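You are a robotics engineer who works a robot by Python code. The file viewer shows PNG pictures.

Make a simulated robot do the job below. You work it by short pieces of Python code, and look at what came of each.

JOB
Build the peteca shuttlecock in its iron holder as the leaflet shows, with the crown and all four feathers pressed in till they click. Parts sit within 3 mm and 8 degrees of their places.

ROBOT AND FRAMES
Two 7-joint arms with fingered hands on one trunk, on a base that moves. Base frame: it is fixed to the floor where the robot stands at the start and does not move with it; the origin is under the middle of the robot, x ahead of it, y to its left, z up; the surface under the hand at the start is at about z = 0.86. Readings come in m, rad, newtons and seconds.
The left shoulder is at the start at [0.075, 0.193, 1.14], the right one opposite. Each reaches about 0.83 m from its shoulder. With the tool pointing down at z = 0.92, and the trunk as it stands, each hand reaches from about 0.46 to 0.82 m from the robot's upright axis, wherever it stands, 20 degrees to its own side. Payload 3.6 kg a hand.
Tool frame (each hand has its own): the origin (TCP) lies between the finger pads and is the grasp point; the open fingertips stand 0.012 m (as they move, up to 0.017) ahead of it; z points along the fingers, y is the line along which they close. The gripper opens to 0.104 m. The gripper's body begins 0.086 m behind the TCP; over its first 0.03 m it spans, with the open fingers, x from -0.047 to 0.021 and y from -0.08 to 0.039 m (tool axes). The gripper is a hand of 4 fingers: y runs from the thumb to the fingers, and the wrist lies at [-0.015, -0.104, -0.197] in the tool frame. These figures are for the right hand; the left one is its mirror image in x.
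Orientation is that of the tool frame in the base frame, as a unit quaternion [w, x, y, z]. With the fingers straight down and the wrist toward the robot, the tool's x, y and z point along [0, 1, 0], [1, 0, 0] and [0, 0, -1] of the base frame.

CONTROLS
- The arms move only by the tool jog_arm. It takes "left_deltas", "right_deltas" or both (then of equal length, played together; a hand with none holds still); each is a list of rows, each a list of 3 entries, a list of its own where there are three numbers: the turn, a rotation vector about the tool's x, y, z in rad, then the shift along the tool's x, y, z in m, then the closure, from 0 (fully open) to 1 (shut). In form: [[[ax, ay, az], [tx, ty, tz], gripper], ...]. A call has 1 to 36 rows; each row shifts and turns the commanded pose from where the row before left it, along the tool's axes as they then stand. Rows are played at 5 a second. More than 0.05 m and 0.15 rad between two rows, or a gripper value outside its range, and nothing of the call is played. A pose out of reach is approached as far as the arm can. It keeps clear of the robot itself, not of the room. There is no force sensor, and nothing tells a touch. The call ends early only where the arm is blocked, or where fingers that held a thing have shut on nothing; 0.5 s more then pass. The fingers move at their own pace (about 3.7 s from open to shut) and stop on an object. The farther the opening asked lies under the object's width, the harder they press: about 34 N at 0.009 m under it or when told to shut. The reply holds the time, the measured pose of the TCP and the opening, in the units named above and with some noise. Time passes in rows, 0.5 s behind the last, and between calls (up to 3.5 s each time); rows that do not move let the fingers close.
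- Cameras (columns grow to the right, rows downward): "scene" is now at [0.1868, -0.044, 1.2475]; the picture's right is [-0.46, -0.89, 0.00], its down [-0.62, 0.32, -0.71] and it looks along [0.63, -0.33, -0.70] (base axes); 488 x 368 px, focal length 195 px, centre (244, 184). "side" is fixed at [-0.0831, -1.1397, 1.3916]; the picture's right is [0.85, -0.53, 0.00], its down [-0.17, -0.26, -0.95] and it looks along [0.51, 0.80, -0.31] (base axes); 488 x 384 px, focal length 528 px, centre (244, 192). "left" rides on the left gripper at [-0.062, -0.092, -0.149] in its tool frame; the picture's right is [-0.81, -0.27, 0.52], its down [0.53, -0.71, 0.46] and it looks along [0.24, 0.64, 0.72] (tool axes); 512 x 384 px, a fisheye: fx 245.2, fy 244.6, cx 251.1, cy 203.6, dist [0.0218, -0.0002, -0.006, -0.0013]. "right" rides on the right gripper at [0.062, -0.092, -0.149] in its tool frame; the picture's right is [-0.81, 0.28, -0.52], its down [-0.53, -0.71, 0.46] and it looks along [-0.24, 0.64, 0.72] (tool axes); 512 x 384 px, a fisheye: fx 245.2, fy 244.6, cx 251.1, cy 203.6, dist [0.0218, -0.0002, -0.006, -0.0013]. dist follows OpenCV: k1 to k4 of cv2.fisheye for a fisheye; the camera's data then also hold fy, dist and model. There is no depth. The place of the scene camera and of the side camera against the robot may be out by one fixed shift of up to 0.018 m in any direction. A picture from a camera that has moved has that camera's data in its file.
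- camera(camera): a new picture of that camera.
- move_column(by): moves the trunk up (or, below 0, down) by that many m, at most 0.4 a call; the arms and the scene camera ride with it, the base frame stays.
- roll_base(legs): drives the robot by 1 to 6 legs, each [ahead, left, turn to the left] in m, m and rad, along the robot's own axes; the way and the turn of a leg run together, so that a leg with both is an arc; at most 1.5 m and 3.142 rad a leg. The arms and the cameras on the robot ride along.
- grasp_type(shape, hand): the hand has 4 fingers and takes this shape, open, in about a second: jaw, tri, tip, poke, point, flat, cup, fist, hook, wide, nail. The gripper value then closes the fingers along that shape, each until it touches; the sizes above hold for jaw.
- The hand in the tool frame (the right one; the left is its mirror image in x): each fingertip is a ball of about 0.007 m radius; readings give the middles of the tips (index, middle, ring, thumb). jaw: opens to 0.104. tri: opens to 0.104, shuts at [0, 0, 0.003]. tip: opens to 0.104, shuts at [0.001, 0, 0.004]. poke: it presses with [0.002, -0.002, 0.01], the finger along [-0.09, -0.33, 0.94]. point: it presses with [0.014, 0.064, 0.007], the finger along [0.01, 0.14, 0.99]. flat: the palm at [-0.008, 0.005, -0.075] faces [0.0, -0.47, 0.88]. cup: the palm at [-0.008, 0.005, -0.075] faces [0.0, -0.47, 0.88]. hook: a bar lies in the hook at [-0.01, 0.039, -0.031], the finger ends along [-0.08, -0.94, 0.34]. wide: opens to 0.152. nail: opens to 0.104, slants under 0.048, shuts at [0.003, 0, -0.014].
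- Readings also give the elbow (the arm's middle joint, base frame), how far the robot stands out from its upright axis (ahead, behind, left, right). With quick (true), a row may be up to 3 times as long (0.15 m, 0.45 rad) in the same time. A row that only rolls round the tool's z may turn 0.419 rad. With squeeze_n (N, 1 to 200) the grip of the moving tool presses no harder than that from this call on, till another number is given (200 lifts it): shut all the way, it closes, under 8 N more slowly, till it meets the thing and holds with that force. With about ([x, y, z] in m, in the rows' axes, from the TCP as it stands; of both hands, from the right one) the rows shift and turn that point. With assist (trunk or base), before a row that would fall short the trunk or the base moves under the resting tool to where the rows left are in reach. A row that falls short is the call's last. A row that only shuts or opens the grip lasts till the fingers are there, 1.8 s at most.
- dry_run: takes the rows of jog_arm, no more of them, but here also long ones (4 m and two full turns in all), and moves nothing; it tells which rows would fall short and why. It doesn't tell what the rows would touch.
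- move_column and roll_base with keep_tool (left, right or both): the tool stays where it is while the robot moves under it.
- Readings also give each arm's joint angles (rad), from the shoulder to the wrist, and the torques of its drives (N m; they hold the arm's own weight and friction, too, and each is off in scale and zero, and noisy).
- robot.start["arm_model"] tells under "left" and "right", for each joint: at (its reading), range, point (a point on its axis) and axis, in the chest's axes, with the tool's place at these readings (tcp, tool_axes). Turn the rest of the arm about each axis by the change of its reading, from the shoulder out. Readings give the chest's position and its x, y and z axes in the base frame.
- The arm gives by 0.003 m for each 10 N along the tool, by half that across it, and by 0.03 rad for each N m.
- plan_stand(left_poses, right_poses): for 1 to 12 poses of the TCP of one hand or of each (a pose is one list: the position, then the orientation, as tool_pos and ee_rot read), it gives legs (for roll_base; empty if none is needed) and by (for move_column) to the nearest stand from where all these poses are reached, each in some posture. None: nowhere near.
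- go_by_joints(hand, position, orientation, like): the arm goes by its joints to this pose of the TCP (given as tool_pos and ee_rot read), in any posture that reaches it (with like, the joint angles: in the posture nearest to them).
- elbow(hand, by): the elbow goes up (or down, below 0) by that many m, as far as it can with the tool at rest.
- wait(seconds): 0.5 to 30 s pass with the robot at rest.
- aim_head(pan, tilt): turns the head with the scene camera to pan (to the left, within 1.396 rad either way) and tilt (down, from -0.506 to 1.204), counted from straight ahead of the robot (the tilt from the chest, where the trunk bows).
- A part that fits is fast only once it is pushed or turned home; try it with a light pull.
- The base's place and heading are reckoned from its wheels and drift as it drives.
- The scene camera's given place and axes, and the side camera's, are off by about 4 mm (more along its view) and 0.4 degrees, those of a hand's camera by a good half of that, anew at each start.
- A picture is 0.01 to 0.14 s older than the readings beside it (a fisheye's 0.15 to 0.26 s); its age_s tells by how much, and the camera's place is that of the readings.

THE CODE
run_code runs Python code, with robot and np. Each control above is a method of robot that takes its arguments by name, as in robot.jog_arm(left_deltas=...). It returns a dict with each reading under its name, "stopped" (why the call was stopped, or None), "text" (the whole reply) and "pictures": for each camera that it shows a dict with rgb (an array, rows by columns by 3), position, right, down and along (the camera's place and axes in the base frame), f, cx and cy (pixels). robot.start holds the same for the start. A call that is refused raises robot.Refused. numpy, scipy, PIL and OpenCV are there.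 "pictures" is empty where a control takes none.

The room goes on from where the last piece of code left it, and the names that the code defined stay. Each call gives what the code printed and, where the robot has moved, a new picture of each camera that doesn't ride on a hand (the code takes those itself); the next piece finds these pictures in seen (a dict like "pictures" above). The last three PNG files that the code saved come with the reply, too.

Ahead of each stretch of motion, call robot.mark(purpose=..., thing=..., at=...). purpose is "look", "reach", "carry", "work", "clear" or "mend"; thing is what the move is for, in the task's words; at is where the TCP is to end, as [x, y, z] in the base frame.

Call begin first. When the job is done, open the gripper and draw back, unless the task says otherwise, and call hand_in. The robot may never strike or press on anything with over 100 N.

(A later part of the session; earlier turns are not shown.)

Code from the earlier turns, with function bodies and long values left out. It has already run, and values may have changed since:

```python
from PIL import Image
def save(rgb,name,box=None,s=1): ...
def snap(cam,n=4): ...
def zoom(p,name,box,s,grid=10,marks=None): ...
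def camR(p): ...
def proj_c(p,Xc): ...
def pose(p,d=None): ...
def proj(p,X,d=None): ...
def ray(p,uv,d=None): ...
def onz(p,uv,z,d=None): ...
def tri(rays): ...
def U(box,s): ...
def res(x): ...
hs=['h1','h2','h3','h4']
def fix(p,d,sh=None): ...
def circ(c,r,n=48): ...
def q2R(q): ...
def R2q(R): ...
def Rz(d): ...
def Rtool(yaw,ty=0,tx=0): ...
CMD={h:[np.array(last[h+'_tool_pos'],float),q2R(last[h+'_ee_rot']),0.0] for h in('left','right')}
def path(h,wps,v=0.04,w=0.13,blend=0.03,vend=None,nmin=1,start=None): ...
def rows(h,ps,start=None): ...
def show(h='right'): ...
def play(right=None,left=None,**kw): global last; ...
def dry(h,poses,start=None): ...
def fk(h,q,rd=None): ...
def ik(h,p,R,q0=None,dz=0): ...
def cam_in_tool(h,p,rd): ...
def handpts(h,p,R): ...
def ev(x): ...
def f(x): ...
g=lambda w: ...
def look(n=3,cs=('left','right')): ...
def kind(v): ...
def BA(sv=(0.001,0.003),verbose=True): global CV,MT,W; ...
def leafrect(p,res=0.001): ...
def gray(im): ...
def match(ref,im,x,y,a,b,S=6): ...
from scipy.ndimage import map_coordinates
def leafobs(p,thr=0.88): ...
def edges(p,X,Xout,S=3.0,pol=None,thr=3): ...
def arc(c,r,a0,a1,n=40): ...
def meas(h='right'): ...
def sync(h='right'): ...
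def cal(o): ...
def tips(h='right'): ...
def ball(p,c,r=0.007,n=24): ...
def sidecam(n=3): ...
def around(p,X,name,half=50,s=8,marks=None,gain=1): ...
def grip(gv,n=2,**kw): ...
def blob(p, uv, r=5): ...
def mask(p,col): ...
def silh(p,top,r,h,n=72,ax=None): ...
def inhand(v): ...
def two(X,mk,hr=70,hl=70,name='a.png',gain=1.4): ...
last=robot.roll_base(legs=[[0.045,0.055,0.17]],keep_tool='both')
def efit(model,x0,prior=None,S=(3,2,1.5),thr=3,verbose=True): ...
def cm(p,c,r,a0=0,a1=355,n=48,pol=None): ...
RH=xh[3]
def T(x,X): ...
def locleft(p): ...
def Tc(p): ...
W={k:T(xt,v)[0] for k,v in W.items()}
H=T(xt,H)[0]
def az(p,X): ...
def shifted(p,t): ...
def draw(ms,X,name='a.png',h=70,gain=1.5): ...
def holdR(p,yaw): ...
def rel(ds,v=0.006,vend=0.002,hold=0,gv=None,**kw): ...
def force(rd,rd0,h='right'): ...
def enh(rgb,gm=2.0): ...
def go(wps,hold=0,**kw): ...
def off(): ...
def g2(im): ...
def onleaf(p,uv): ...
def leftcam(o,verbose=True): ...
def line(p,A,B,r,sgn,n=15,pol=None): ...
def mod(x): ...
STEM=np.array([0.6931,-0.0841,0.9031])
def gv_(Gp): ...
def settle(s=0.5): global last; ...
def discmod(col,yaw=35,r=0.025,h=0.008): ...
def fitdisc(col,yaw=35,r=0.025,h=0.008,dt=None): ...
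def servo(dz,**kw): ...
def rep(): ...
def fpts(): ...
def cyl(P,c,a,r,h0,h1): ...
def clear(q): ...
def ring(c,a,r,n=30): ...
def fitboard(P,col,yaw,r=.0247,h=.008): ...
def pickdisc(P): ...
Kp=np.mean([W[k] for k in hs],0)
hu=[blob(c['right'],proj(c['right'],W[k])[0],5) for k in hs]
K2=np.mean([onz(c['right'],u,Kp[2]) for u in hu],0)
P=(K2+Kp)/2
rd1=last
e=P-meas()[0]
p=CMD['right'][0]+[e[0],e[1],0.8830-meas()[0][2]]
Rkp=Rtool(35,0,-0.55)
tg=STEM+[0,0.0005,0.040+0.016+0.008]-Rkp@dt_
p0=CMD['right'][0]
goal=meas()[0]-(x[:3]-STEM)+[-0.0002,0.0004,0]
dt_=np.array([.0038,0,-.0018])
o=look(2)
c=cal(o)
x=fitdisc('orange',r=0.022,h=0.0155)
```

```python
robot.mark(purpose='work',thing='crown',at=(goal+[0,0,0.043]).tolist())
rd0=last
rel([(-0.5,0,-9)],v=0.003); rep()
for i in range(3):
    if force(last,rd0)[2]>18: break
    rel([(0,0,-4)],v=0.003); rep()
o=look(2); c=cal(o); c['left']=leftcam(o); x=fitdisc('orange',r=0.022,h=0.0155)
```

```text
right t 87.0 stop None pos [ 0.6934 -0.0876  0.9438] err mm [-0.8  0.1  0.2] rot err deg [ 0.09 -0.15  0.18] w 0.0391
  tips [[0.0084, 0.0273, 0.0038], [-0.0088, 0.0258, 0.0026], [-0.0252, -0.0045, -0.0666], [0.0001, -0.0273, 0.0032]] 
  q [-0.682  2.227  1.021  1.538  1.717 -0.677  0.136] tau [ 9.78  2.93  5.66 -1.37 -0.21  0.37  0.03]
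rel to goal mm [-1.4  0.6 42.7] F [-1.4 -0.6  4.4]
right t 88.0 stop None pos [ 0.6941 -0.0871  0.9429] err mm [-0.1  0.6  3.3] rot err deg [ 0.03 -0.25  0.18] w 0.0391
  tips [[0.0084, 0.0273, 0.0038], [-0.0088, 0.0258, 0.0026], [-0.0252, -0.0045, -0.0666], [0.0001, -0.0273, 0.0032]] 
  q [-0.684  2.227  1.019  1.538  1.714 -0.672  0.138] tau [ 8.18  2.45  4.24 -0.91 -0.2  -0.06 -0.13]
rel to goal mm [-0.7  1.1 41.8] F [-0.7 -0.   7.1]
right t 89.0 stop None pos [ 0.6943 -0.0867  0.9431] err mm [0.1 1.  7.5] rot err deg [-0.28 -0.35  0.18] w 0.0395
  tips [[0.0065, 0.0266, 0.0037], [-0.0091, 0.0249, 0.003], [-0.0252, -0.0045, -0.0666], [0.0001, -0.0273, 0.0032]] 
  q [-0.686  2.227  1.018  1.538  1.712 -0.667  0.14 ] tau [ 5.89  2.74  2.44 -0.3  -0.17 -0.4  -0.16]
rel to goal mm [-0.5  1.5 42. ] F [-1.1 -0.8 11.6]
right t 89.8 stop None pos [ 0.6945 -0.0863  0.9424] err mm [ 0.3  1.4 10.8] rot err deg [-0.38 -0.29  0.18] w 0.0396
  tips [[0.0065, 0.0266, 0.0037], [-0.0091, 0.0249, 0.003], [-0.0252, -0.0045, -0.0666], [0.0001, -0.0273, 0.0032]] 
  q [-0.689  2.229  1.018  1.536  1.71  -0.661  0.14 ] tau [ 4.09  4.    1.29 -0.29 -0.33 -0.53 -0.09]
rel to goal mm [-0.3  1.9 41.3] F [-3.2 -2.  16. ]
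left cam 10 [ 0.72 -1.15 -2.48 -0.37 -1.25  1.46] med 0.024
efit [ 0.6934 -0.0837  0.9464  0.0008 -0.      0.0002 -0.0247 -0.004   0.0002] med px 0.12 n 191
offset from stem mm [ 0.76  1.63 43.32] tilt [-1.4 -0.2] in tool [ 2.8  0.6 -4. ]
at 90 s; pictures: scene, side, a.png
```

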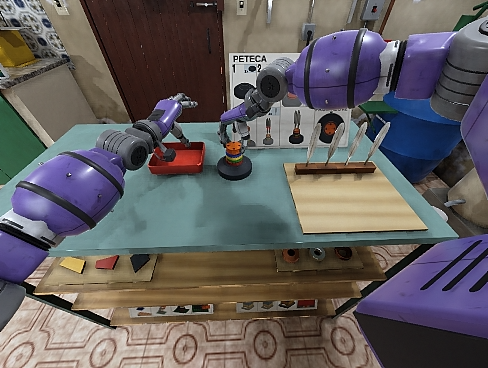

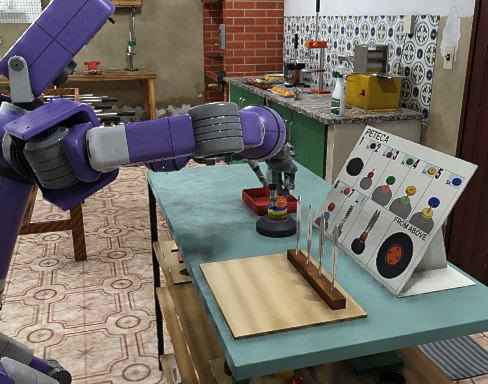

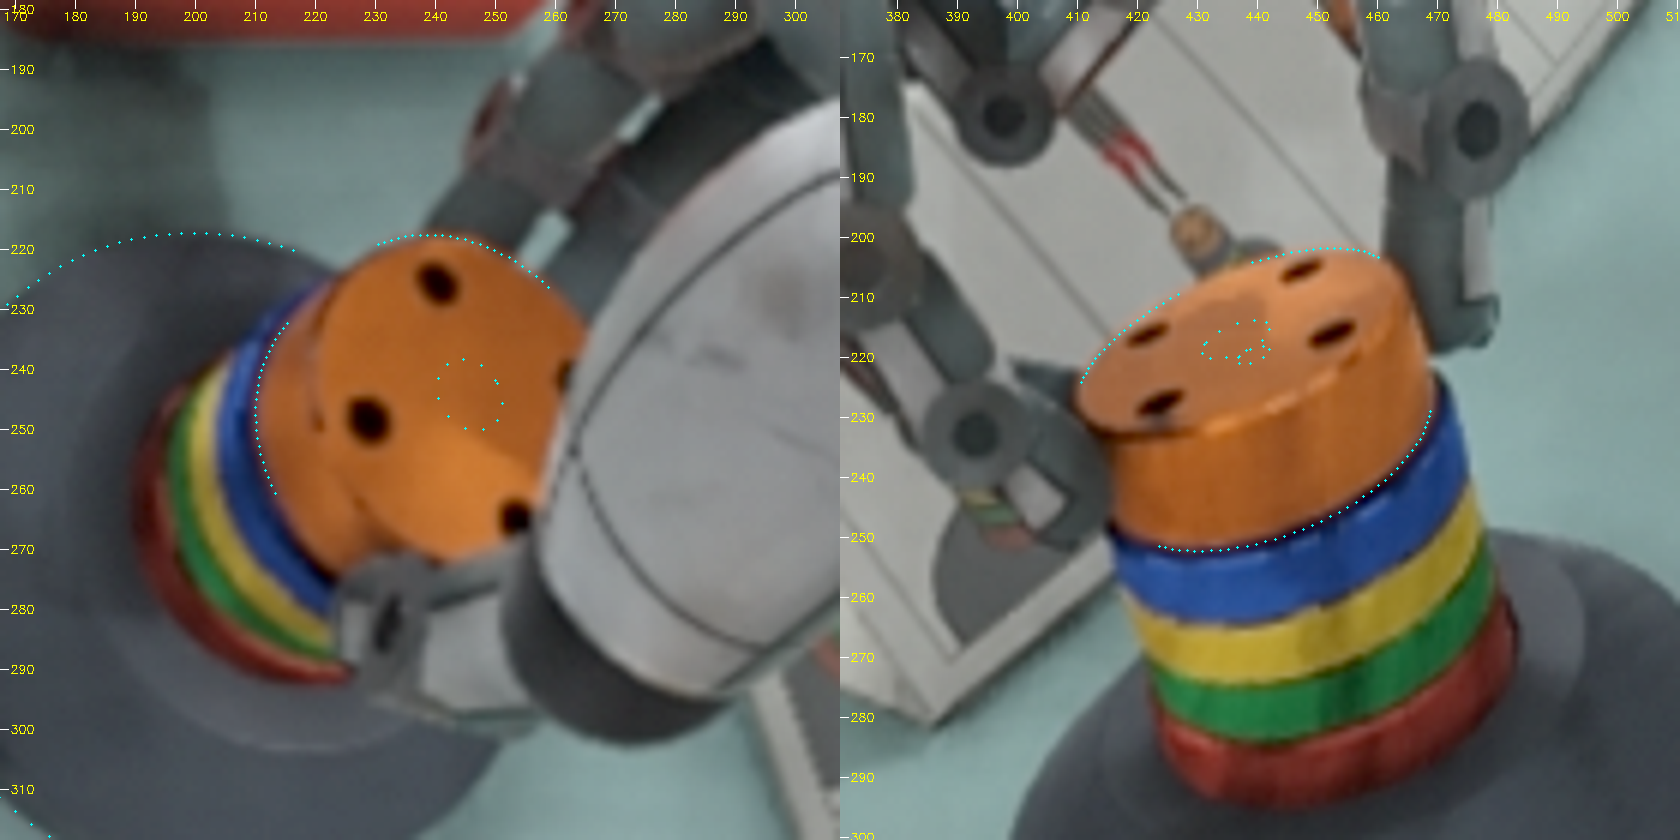

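```python
rel([(0,-0.5,-7)],v=0.003,squeeze_n=30); rep(); opress=look(2); 
c=cal(opress); c['left']=leftcam(opress); x=fitdisc('orange',r=0.022,h=0.0155,dt=[.003,0,-.004]); LP_=c['left']
z_contact=meas()[0][2]; up=(z_contact+0.0035-CMD['right'][0][2])*1000+1.0; print(up)
rel([(0,0.3,up)],v=0.008,vend=0.002); rep(); settle(); rep()
o=look(2); c=cal(o); c['left']=leftcam(o); x=fitdisc('orange',r=0.022,h=0.0155,dt=[.003,0,-.004])
mk=np.vstack([circ(H,RH),circ(STEM,.0255),circ(STEM+[0,0,.027],.0247)])
Image.fromarray(np.hstack([around(p_,H+[0,0,.025],None,52,8,mk,1.5) for p_ in(LP_,c['left'])])).save('b.png')
```

```text
right t 90.9 stop None pos [ 0.6941 -0.0849  0.9404] err mm [-0.1  3.3 15.8] rot err deg [-1.1  -0.44  0.18] w 0.0377
  tips [[0.0081, 0.0254, 0.0032], [-0.009, 0.0244, 0.0026], [-0.0252, -0.0045, -0.0666], [-0.0004, -0.0264, 0.0023]] 
  q [-0.695  2.227  1.014  1.538  1.703 -0.644  0.143] tau [ 0.9   3.48 -1.41  0.37 -0.38 -1.22 -0.22]
rel to goal mm [-0.7  3.3 39.3] F [-3.1 -1.6 21.9]
left cam 10 [ 0.09 -1.01 -2.25  1.4   1.18 -0.69] med 0.045599999999999995
efit [ 0.6939 -0.0835  0.9462 -0.0008  0.0013  0.0015 -0.0198 -0.0072  0.0004] med px 0.1875 n 189
offset from stem mm [ 1.35  1.78 43.11] tilt [-1.1 -0.4] in tool [ 1.2  0.8 -5.8]
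20.309576126946837
right t 92.4 stop None pos [ 0.6944 -0.0868  0.9429] err mm [ 0.2  1.1 -2. ] rot err deg [-0.07 -0.2   0.03] w 0.0361
  tips [[0.0081, 0.027, 0.003], [-0.0095, 0.0255, 0.003], [-0.0252, -0.0045, -0.0666], [-0.0014, -0.0255, 0.0022]] 
  q [-0.679  2.225  1.012  1.539  1.717 -0.67   0.136] tau [10.92  2.62  6.46 -1.77 -0.14  0.04 -0.04]
rel to goal mm [-0.4  1.4 41.8] F [1.3 1.2 1. ]
rel to goal mm [-0.6  1.4 41.9] F [0.8 0.9 1.7]
left cam 10 [ 0.04 -0.15 -0.67 -0.93  0.59 -0.5 ] med 0.0344
efit [ 0.6936 -0.0844  0.9472  0.0003  0.0011 -0.001  -0.0224  0.0181  0.0004] med px 0.1375 n 192
offset from stem mm [ 0.99  0.92 44.14] tilt [-1.3  1. ] in tool [ 2.3  0.9 -4.2]
at 93 s; pictures: scene, side, a.png, b.png
```

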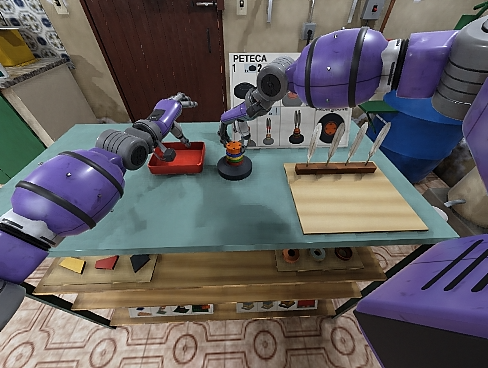

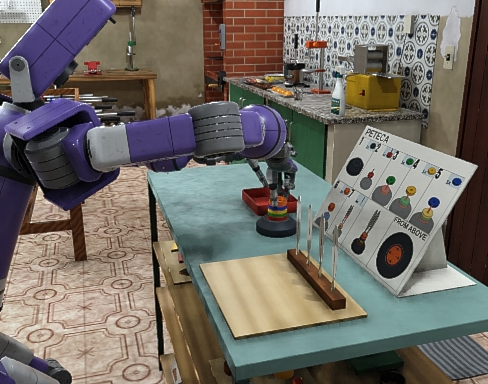

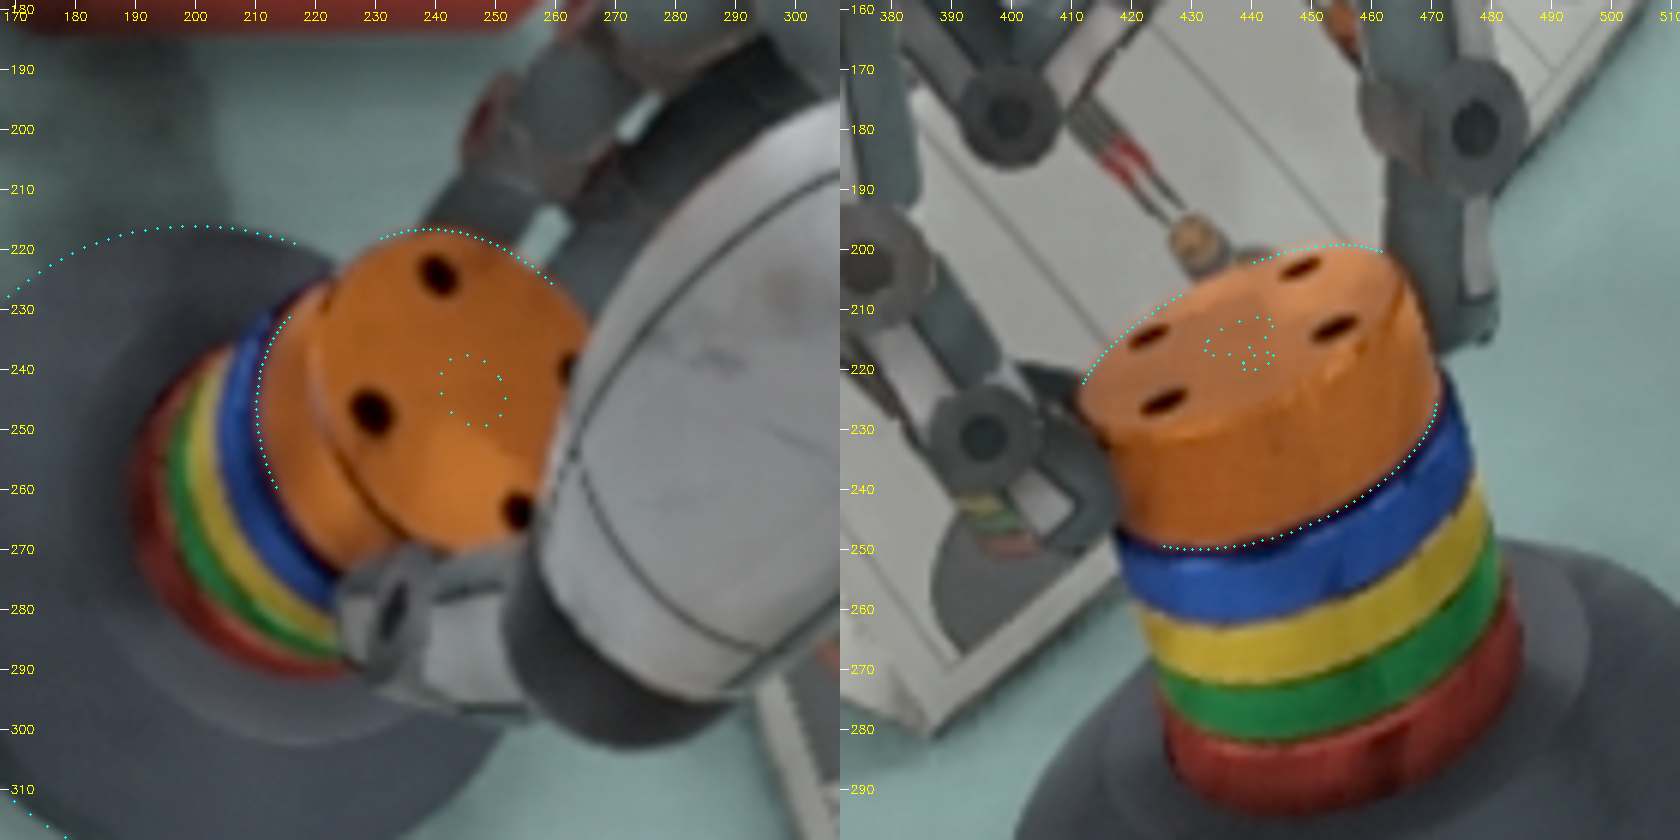

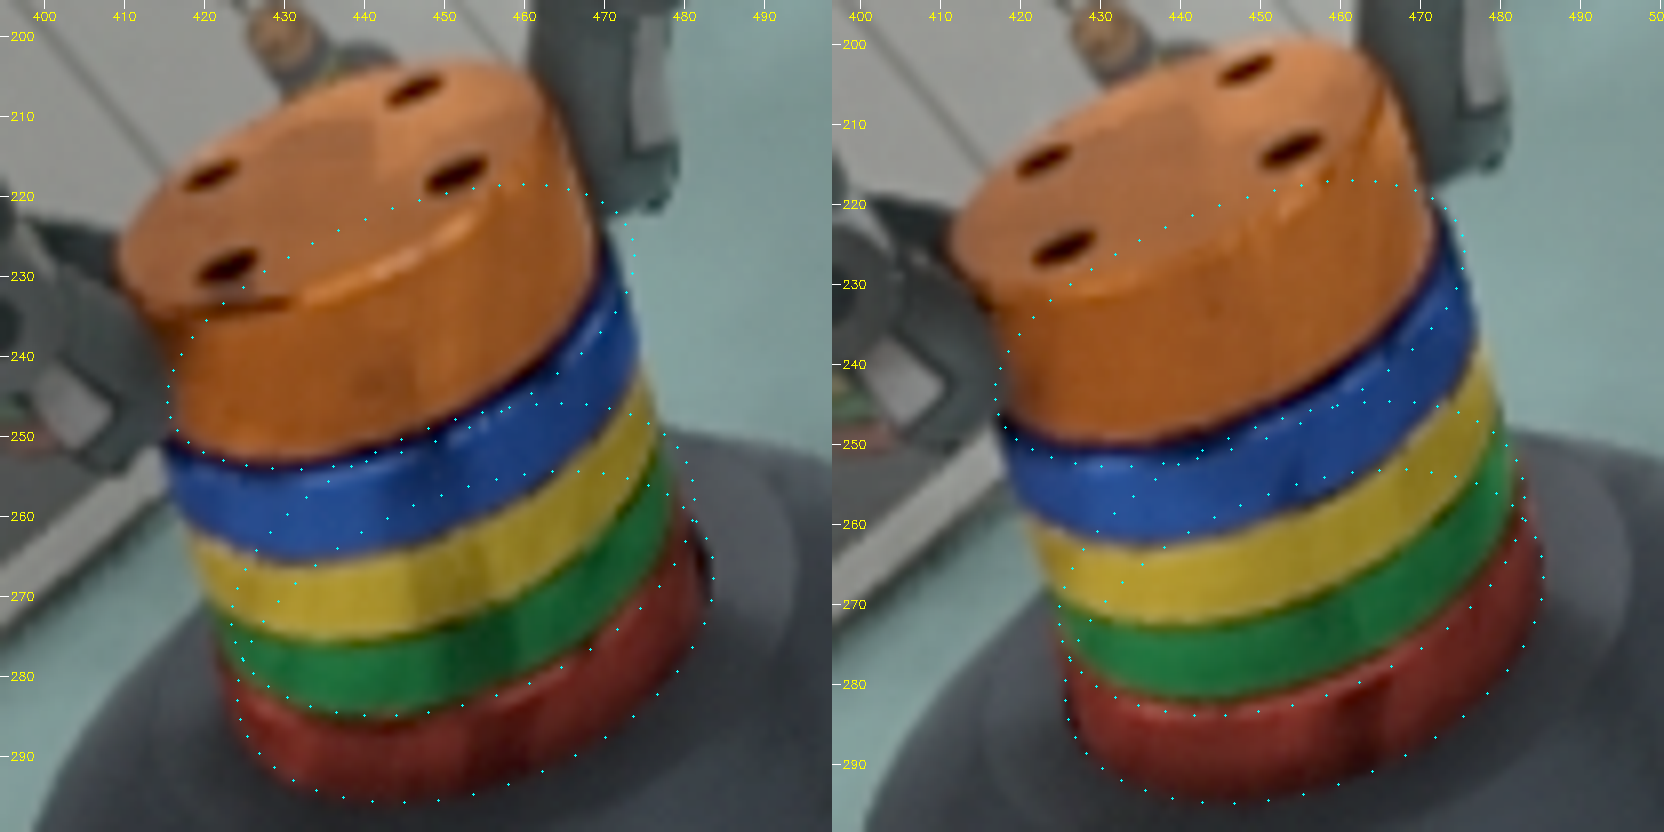

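```python
rel([(-0.4,-0.3,2.8)],v=0.003,vend=0.002); settle(); rep()
o=look(2); c=cal(o); c['left']=leftcam(o); x=fitdisc('orange',r=0.022,h=0.0155,dt=[.003,0,-.004])
Image.fromarray(np.hstack([around(p_,H+[0,0,.025],None,52,8,mk,1.5) for p_ in(LP_,c['left'])])).save('a.png')
```

```text
right t 93.8 stop None pos [ 0.6928 -0.0865  0.9457] err mm [-1.   1.7 -2. ] rot err deg [ 0.19 -0.2   0.13] w 0.0369
  tips [[0.009, 0.0271, 0.0038], [-0.0092, 0.0254, 0.0035], [-0.0252, -0.0045, -0.0666], [-0.0002, -0.0269, 0.0018]] 
  q [-0.672  2.225  1.012  1.543  1.719 -0.679  0.138] tau [11.68  2.38  7.   -1.74 -0.12  0.33  0.04]
rel to goal mm [-2.   1.6 44.7] F [ 0.1 -0.1  0.7]
left cam 10 [-0.3  -0.26 -0.63 -1.78  2.3  -0.89] med 0.062400000000000004
efit [ 0.6925 -0.0837  0.9501 -0.0005 -0.0004 -0.0006 -0.0428  0.0074  0.0002] med px 0.125 n 191
offset from stem mm [-0.12  1.55 47.01] tilt [-2.5  0.4] in tool [ 2.5  1.4 -4.3]
at 94 s; pictures: scene, side, a.png
```

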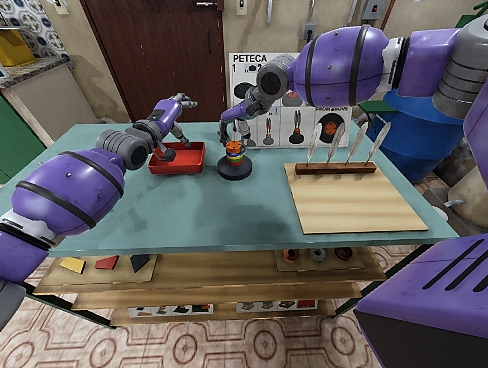

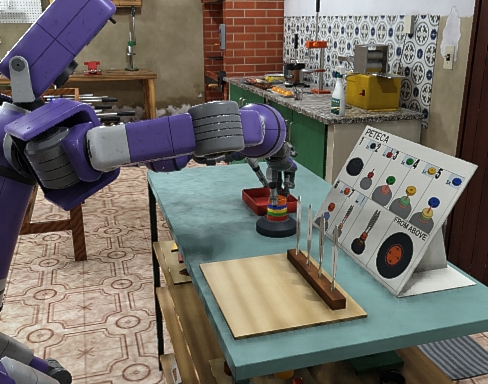

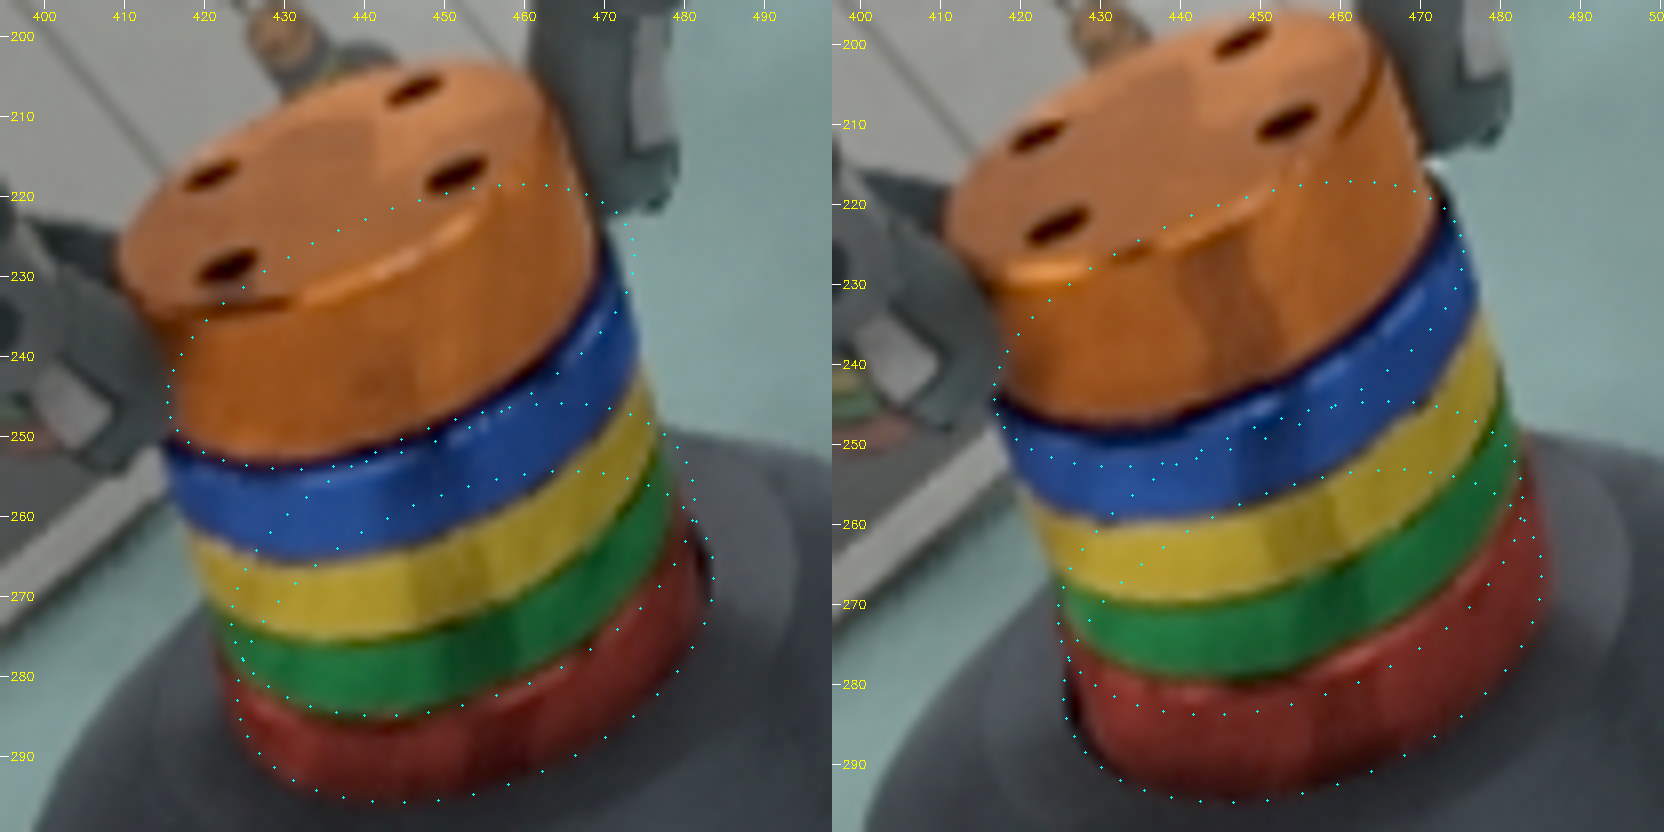

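```python
rel([(0.3,-0.5,-5)],v=0.003); rep()
robot.mark(purpose='clear',thing='crown',at=(H+[-0.02,-0.03,0.16]).tolist())
grip(g(0.056),1)
YF=-15.8; nv=Rz(YF)@[1,0,0]; wv=Rz(YF)@[0,1,0]; Rf=Rtool(YF)
go([(CMD['right'][0]+[0,0,0.045],None,g(.06)),(H+[-0.02,-0.03,0.16],Rtool(12),g(.085))],v=0.035,blend=0.02)
o=look(4); c=cal(o); c['left']=leftcam(o); oCR=o; cCR=dict(c)
A=around(c['right'],STEM+[0,0,.043],None,52,8,None,1.3);B=around(c['left'],H+[0,0,.03],None,52,8,mk,1.5)
Image.fromarray(np.hstack([A,B])).save('b.png')
Ft=W['f1t'].copy(); Ft[:2]=(W['f1t'][:2]+W['f1'][:2])/2
robot.mark(purpose='reach',thing='first feather',at=(Ft-[0,0,.013]).tolist())
last=robot.grasp_type(shape='tip',hand='right'); CMD['right'][2]=0.; show()
go([(Ft+[0.01,0.04,0.062],Rf,g(.05)),(Ft+[0,0,0.028],Rf,g(.03))],v=0.03,blend=0.02,vend=0.003); settle(); show()
o=look(); c=cal(o); sdv=sidecam()
fm=np.array([W[k] for k in('f1','f1t','f2','f2t','f3','f3t','f4','f4t')])
A=around(c['right'],Ft-[0,0,.04],None,105,4,np.vstack([fm]+[ball(c['right'],t) for t in tips()]),1.3);B=around(sdv,Ft-[0,0,.03],None,52,8,np.vstack([fm]+[ball(sdv,t) for t in tips()]),1.3)
Image.fromarray(np.hstack([A,B])).save('a.png')
```

```text
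right t 95.3 stop None pos [ 0.6958 -0.0862  0.9441] err mm [1.7 2.5 1.4] rot err deg [ 0.03 -0.25  0.13] w 0.0369
  tips [[0.0089, 0.0276, 0.0036], [-0.0092, 0.0254, 0.0035], [-0.0252, -0.0045, -0.0666], [0.0005, -0.0261, 0.002]] 
  q [-0.679  2.229  1.014  1.536  1.724 -0.674  0.133] tau [ 9.67  2.25  5.13 -2.22 -0.57 -0.04 -0.1 ]
rel to goal mm [ 1.  2. 43.] F [-1.4  1.9  4.4]
right t 96.8 stop None pos [ 0.6951 -0.0889  0.9404] err mm [ 1.  -0.2 -2.3] rot err deg [ 0.19 -0.2   0.13] w 0.0558
  tips [[0.0092, 0.0356, 0.004], [-0.0095, 0.0346, 0.0045], [-0.0242, -0.0069, -0.0562], [-0.0007, -0.0371, 0.0025]] 
  q [-0.682  2.229  1.011  1.536  1.721 -0.67   0.131] tau [11.45  3.31  7.31 -1.93 -0.1   0.49  0.03]
rows 6
right t 98.4 stop None pos [ 0.6737 -0.1142  1.0535] err mm [ 0.9  0.3 -0.6] rot err deg [ 0.2  -0.31  0.39] w 0.0873
  tips [[0.0089, 0.0484, 0.0037], [-0.0092, 0.0488, 0.0037], [-0.024, -0.0066, -0.055], [-0.0005, -0.0508, 0.0027]] 
  q [-0.356  2.196  0.965  1.684  1.548 -0.988  0.698] tau [10.33  5.86  7.14 -2.74 -0.34  0.34 -0.03]
left cam 11 [ 0.4   0.36 -0.4   0.31  1.48 -1.45] med 0.0336
right t 99.3 stop None pos [ 0.6739 -0.1142  1.0532] err mm [ 1.1  0.3 -0.9] rot err deg [ 0.2  -0.31  0.39] w 0.09
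  tips [[-0.0006, 0.0588, 0.0024], [-0.0093, -0.0031, -0.0425], [-0.024, -0.0066, -0.055], [-0.0001, -0.0588, 0.0017]] 
  q [-0.358  2.196  0.965  1.682  1.55  -0.988  0.693] tau [10.19  5.46  7.19 -2.58 -0.42  0.4   0.  ]
rows 11
right t 102.2 stop None pos [ 0.6044 -0.2861  1.0567] err mm [ 1.1  0.1 -0.7] rot err deg [-0.14 -0.39  0.14] w 0.0305
  tips [[0.001, 0.0211, 0.0023], [-0.0085, -0.0041, -0.0474], [-0.024, -0.0066, -0.055], [-0.0002, -0.0217, 0.0032]] 
  q [-0.065  1.756  0.841  1.883  1.288 -1.344  0.906] tau [ 6.76 10.92  7.16 -1.45 -0.55  0.28  0.07]
right t 102.8 stop None pos [ 0.6043 -0.2863  1.0568] err mm [ 1.  -0.1 -0.6] rot err deg [ 0.02 -0.41  0.14] w 0.0323
  tips [[-0.0003, 0.0217, 0.0037], [-0.0085, -0.0041, -0.0474], [-0.024, -0.0066, -0.055], [-0.0006, -0.0225, 0.0027]] 
  q [-0.065  1.756  0.841  1.883  1.288 -1.346  0.904] tau [ 7.17 11.13  7.26 -1.44 -0.58  0.33  0.05]
Traceback (most recent call last):
  File "code55", line 17, in <module>
    Image.fromarray(np.hstack([A,B])).save('a.png')
                    ~~~~~~~~~^^^^^^^
ValueError: all the input array dimensions except for the concatenation axis must match exactly, but along dimension 0, the array at index 0 has size 840 and the array at index 1 has size 832
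at 103 s; pictures: scene, side, b.png
```

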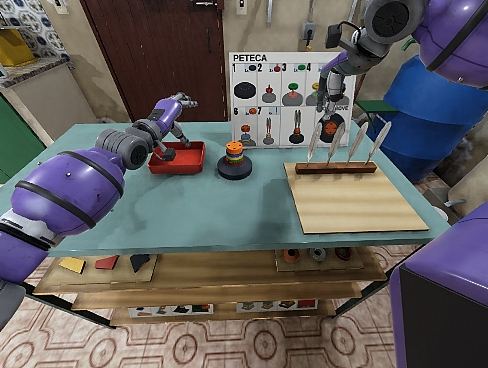

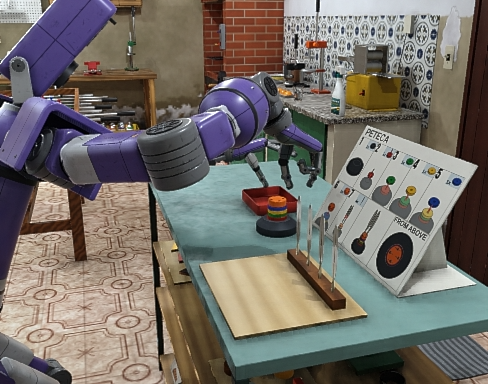

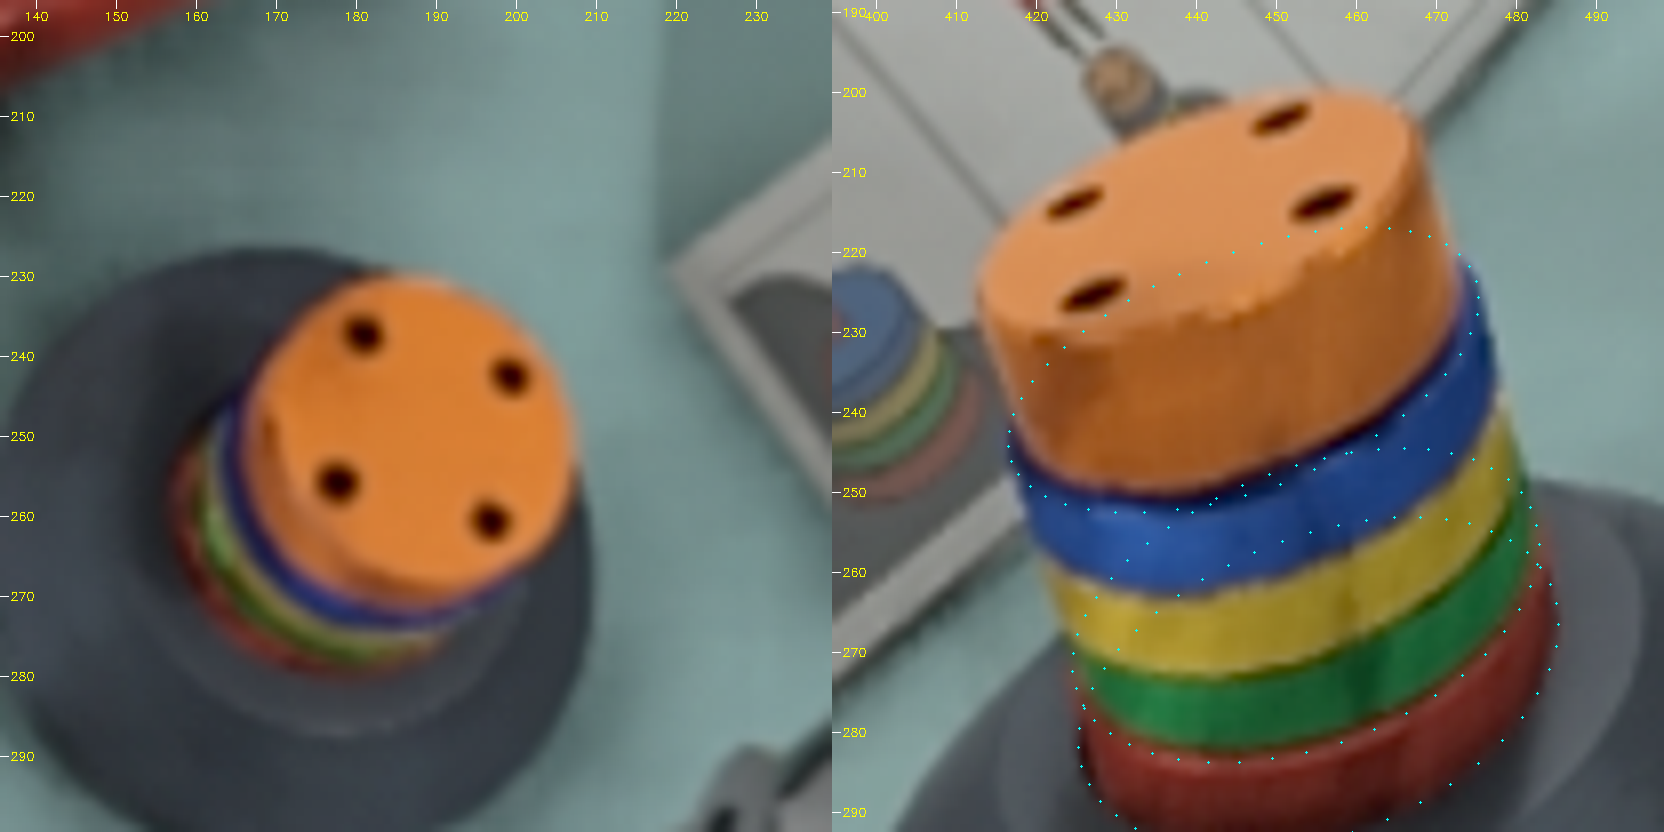

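```python
def fview(Ft):
    A=around(c['right'],Ft-[0,0,.04],None,70,6,np.vstack([fm]+[ball(c['right'],t) for t in tips()[[0,3]]]),1.3);B=around(sdv,Ft-[0,0,.05],None,60,7,np.vstack([fm]+[ball(sdv,t) for t in tips()[[0,3]]]),1.3)
    Image.fromarray(np.hstack([A,B])).save('a.png')
fview(Ft); save(c['right']['rgb'],'b.png',None,2.2)
c['left']=leftcam(o)
def blobE(p,X,r=0.0045):
    # centroid of a dark hole, in the plane of the crown's top
    X=np.array(X,float)
    for _ in range(4):
        a,b=np.meshgrid(np.linspace(-r,r,41),np.linspace(-r,r,41)); d=np.hypot(a,b); Q=X+np.stack([a,b,0*a],-1); uv=proj(p,Q.reshape(-1,3))
        im=map_coordinates(p['rgb'].astype(float).mean(2),[uv[:,1],uv[:,0]],order=1).reshape(a.shape)
        bg=np.median(im[(d>r*.9)&(d<r*1.1)]); w=np.clip((bg-im)/(bg-im.min())-0.3,0,0.5)*(d<r); X=(Q*w[...,None]).sum((0,1))/w.sum()
    return X
ZC=STEM[2]+0.043
HO={k:blobE(c['left'],onz(c['left'],u,ZC),0.0052) for k,u in dict(A=(424.7,213.7),B=(456,213.7),C=(427,225.3),D=(450.5,203.3)).items()}
for k,v in HO.items(): print(k,v)
CC=np.mean(list(HO.values()),0); print(CC,(CC-H)*1000,np.linalg.norm(HO['A']-HO['B']),np.linalg.norm(HO['C']-HO['D']),np.degrees(np.arctan2(*(HO['A']-HO['B'])[1::-1])),np.degrees(np.arctan2(*(HO['C']-HO['D'])[1::-1])))
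HR={k:blobE(cCR['right'],onz(cCR['right'],u,ZC),0.0052) for k,u in dict(A=(199.3,242.5),B=(177.8,255.7),C=(181,237.3),D=(196.7,260.7)).items()}
print(np.mean(list(HR.values()),0),np.linalg.norm(HR['A']-HR['B']),np.linalg.norm(HR['C']-HR['D']),np.degrees(np.arctan2(*(HR['A']-HR['B'])[1::-1])),np.degrees(np.arctan2(*(HR['C']-HR['D'])[1::-1])))
LCROWN=c['left']; around(c['left'],H+[0,0,.03],'c.png',52,8,np.vstack([mk]+[circ(v,.003,8) for v in HO.values()]),1.5);
```

```text
left cam 13 [ 0.26  0.45 -0.28 -0.45  1.8  -1.83] med 0.0464
A [ 0.7088 -0.0914  0.9461]
B [ 0.6776 -0.0823  0.9461]
C [ 0.6975 -0.0712  0.9461]
D [ 0.6887 -0.1023  0.9461]
[ 0.6931 -0.0868  0.9461] [ 0.3672 -2.2399 52.0015] 0.03248277220895095 0.032347721879035396 -16.208955317266657 74.20015833472192
[ 0.6926 -0.0868  0.9461] 0.03251449713389024 0.03258344702650005 -16.88084535334081 73.43987267691502
at 103 s; pictures: a.png, b.png, c.png
```

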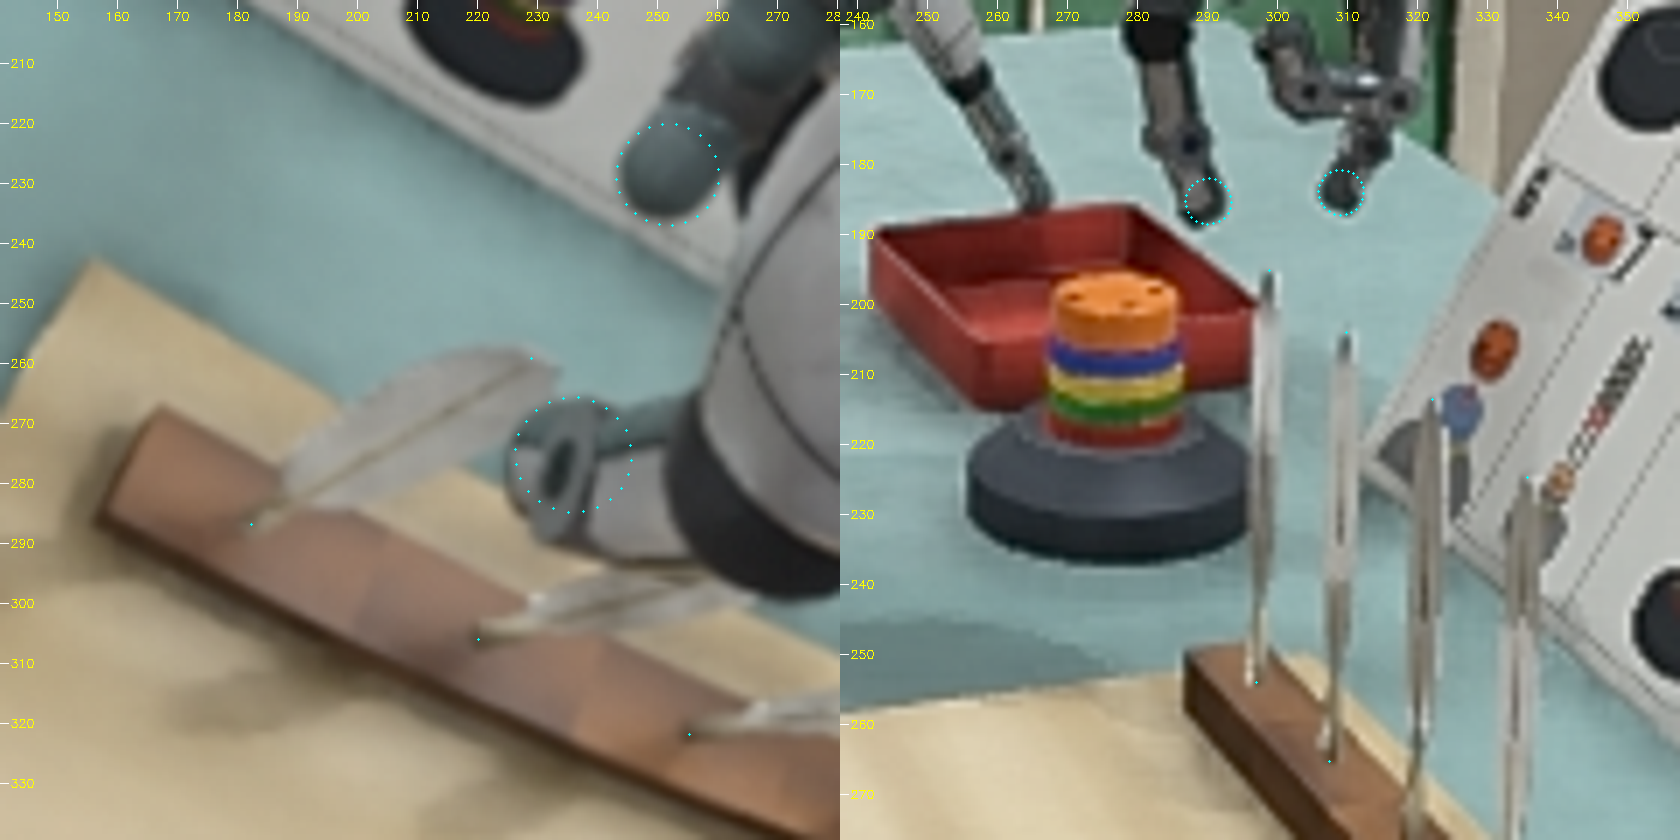

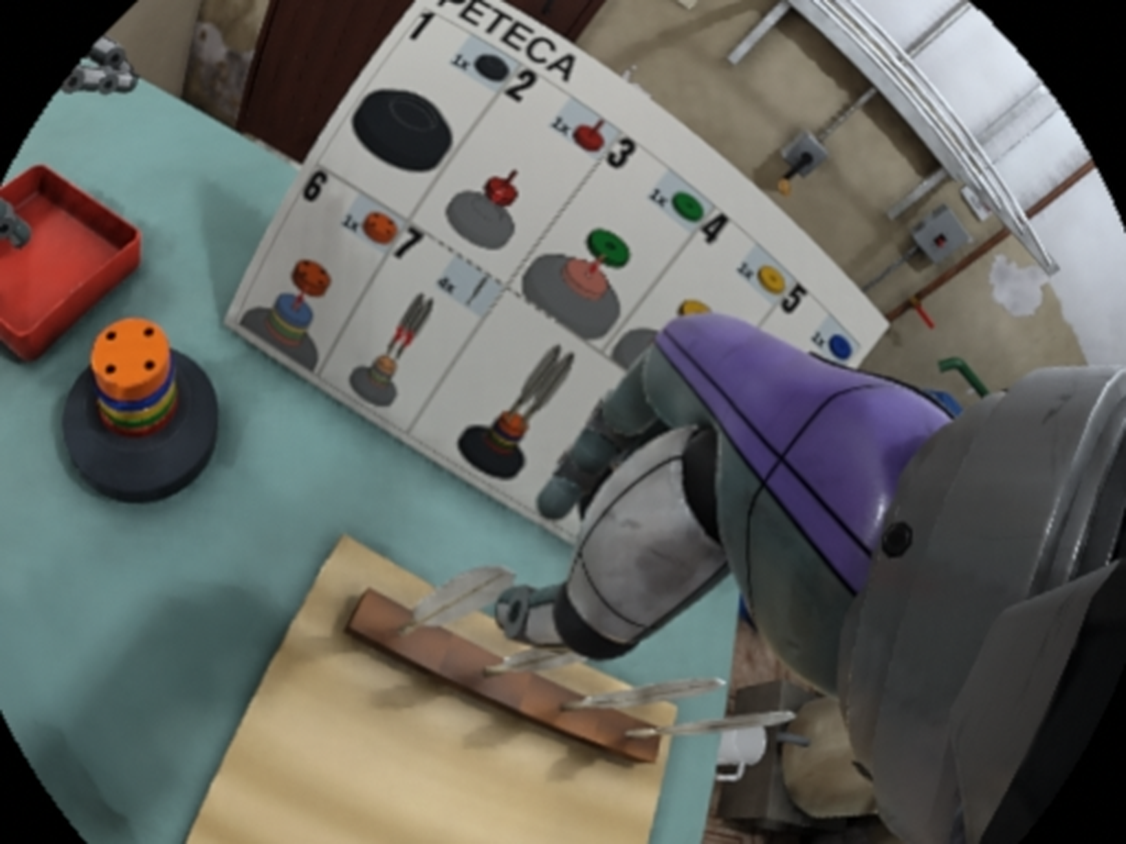

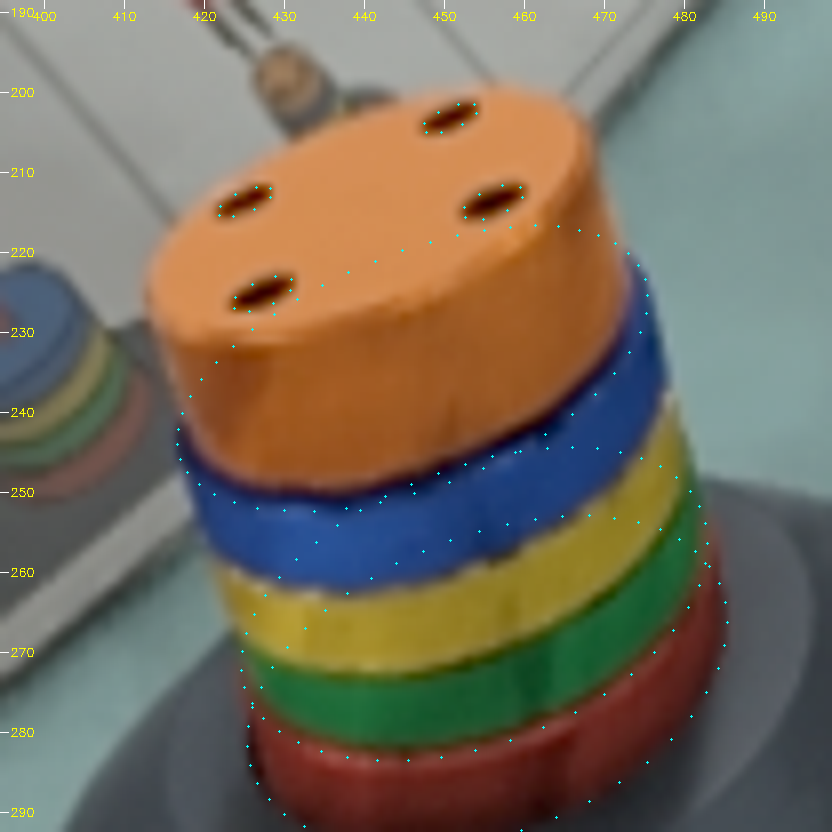

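```python
def onplane(p,uv,P,n): t,v=ray(p,uv); return t+v*((P-t)@n)/(v@n)
for uv in [(226,261.3),(210,269.7),(197,279),(183.5,287.8)]: X=onplane(c['right'],uv,Ft,nv); print(X,(X-Ft)@wv*1000)
P=Ft-0.001*wv-[0,0,0.015]; rd1=last; p=CMD['right'][0]+P-meas()[0]
go([(p+[0,0,.025],None,g(.024)),(p,None,g(.016))],v=0.012,vend=0.003,blend=0.004)
o=look(2); c=cal(o); sdv=sidecam(); fview(Ft); Image.open('a.png').save('b.png')
print('off n,w',(meas()[0]-P)@nv*1000,(meas()[0]-P)@wv*1000)
grip(1.0,2,squeeze_n=15); print(force(last,rd1))
o=look(2); c=cal(o); sdv=sidecam(); fview(Ft)
```

```text
[ 0.6034 -0.2861  1.0229] 0.10215477987671019
[ 0.6036 -0.2852  0.9891] 1.0452674422405286
[ 0.6031 -0.2871  0.9464] -0.9860257754145331
[ 0.6026 -0.2889  0.8882] -2.816944516131592
rows 6
right t 104.3 stop None pos [ 0.6025 -0.2859  1.0154] err mm [0.4 1.1 0.4] rot err deg [-0.14 -0.39  0.14] w 0.0168
  tips [[-0.0002, 0.0141, 0.0033], [-0.0085, -0.0041, -0.0474], [-0.0248, -0.0068, -0.0563], [-0.0001, -0.0152, 0.002]] 
  q [-0.106  1.705  0.785  1.937  1.206 -1.278  0.953] tau [ 6.72  9.8   7.1  -1.25 -0.67  0.37 -0.02]
off n,w -0.8788847514720987 1.0424605008849763
right t 106.2 stop None pos [ 0.6024 -0.2864  1.0151] err mm [0.3 0.6 0.1] rot err deg [-0.14 -0.39  0.14] w 0.0016
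  tips [[0.0026, 0.0047, 0.0026], [-0.0085, -0.0031, -0.0542], [-0.0254, -0.0075, -0.0625], [-0.0002, -0.0064, 0.002]] 
  q [-0.106  1.705  0.785  1.937  1.204 -1.278  0.951] tau [ 6.95  9.9   7.35 -1.12 -0.56  0.28  0.03]
[0.1495 0.163  0.5892]
at 106 s; pictures: scene, side, b.png, a.png
```

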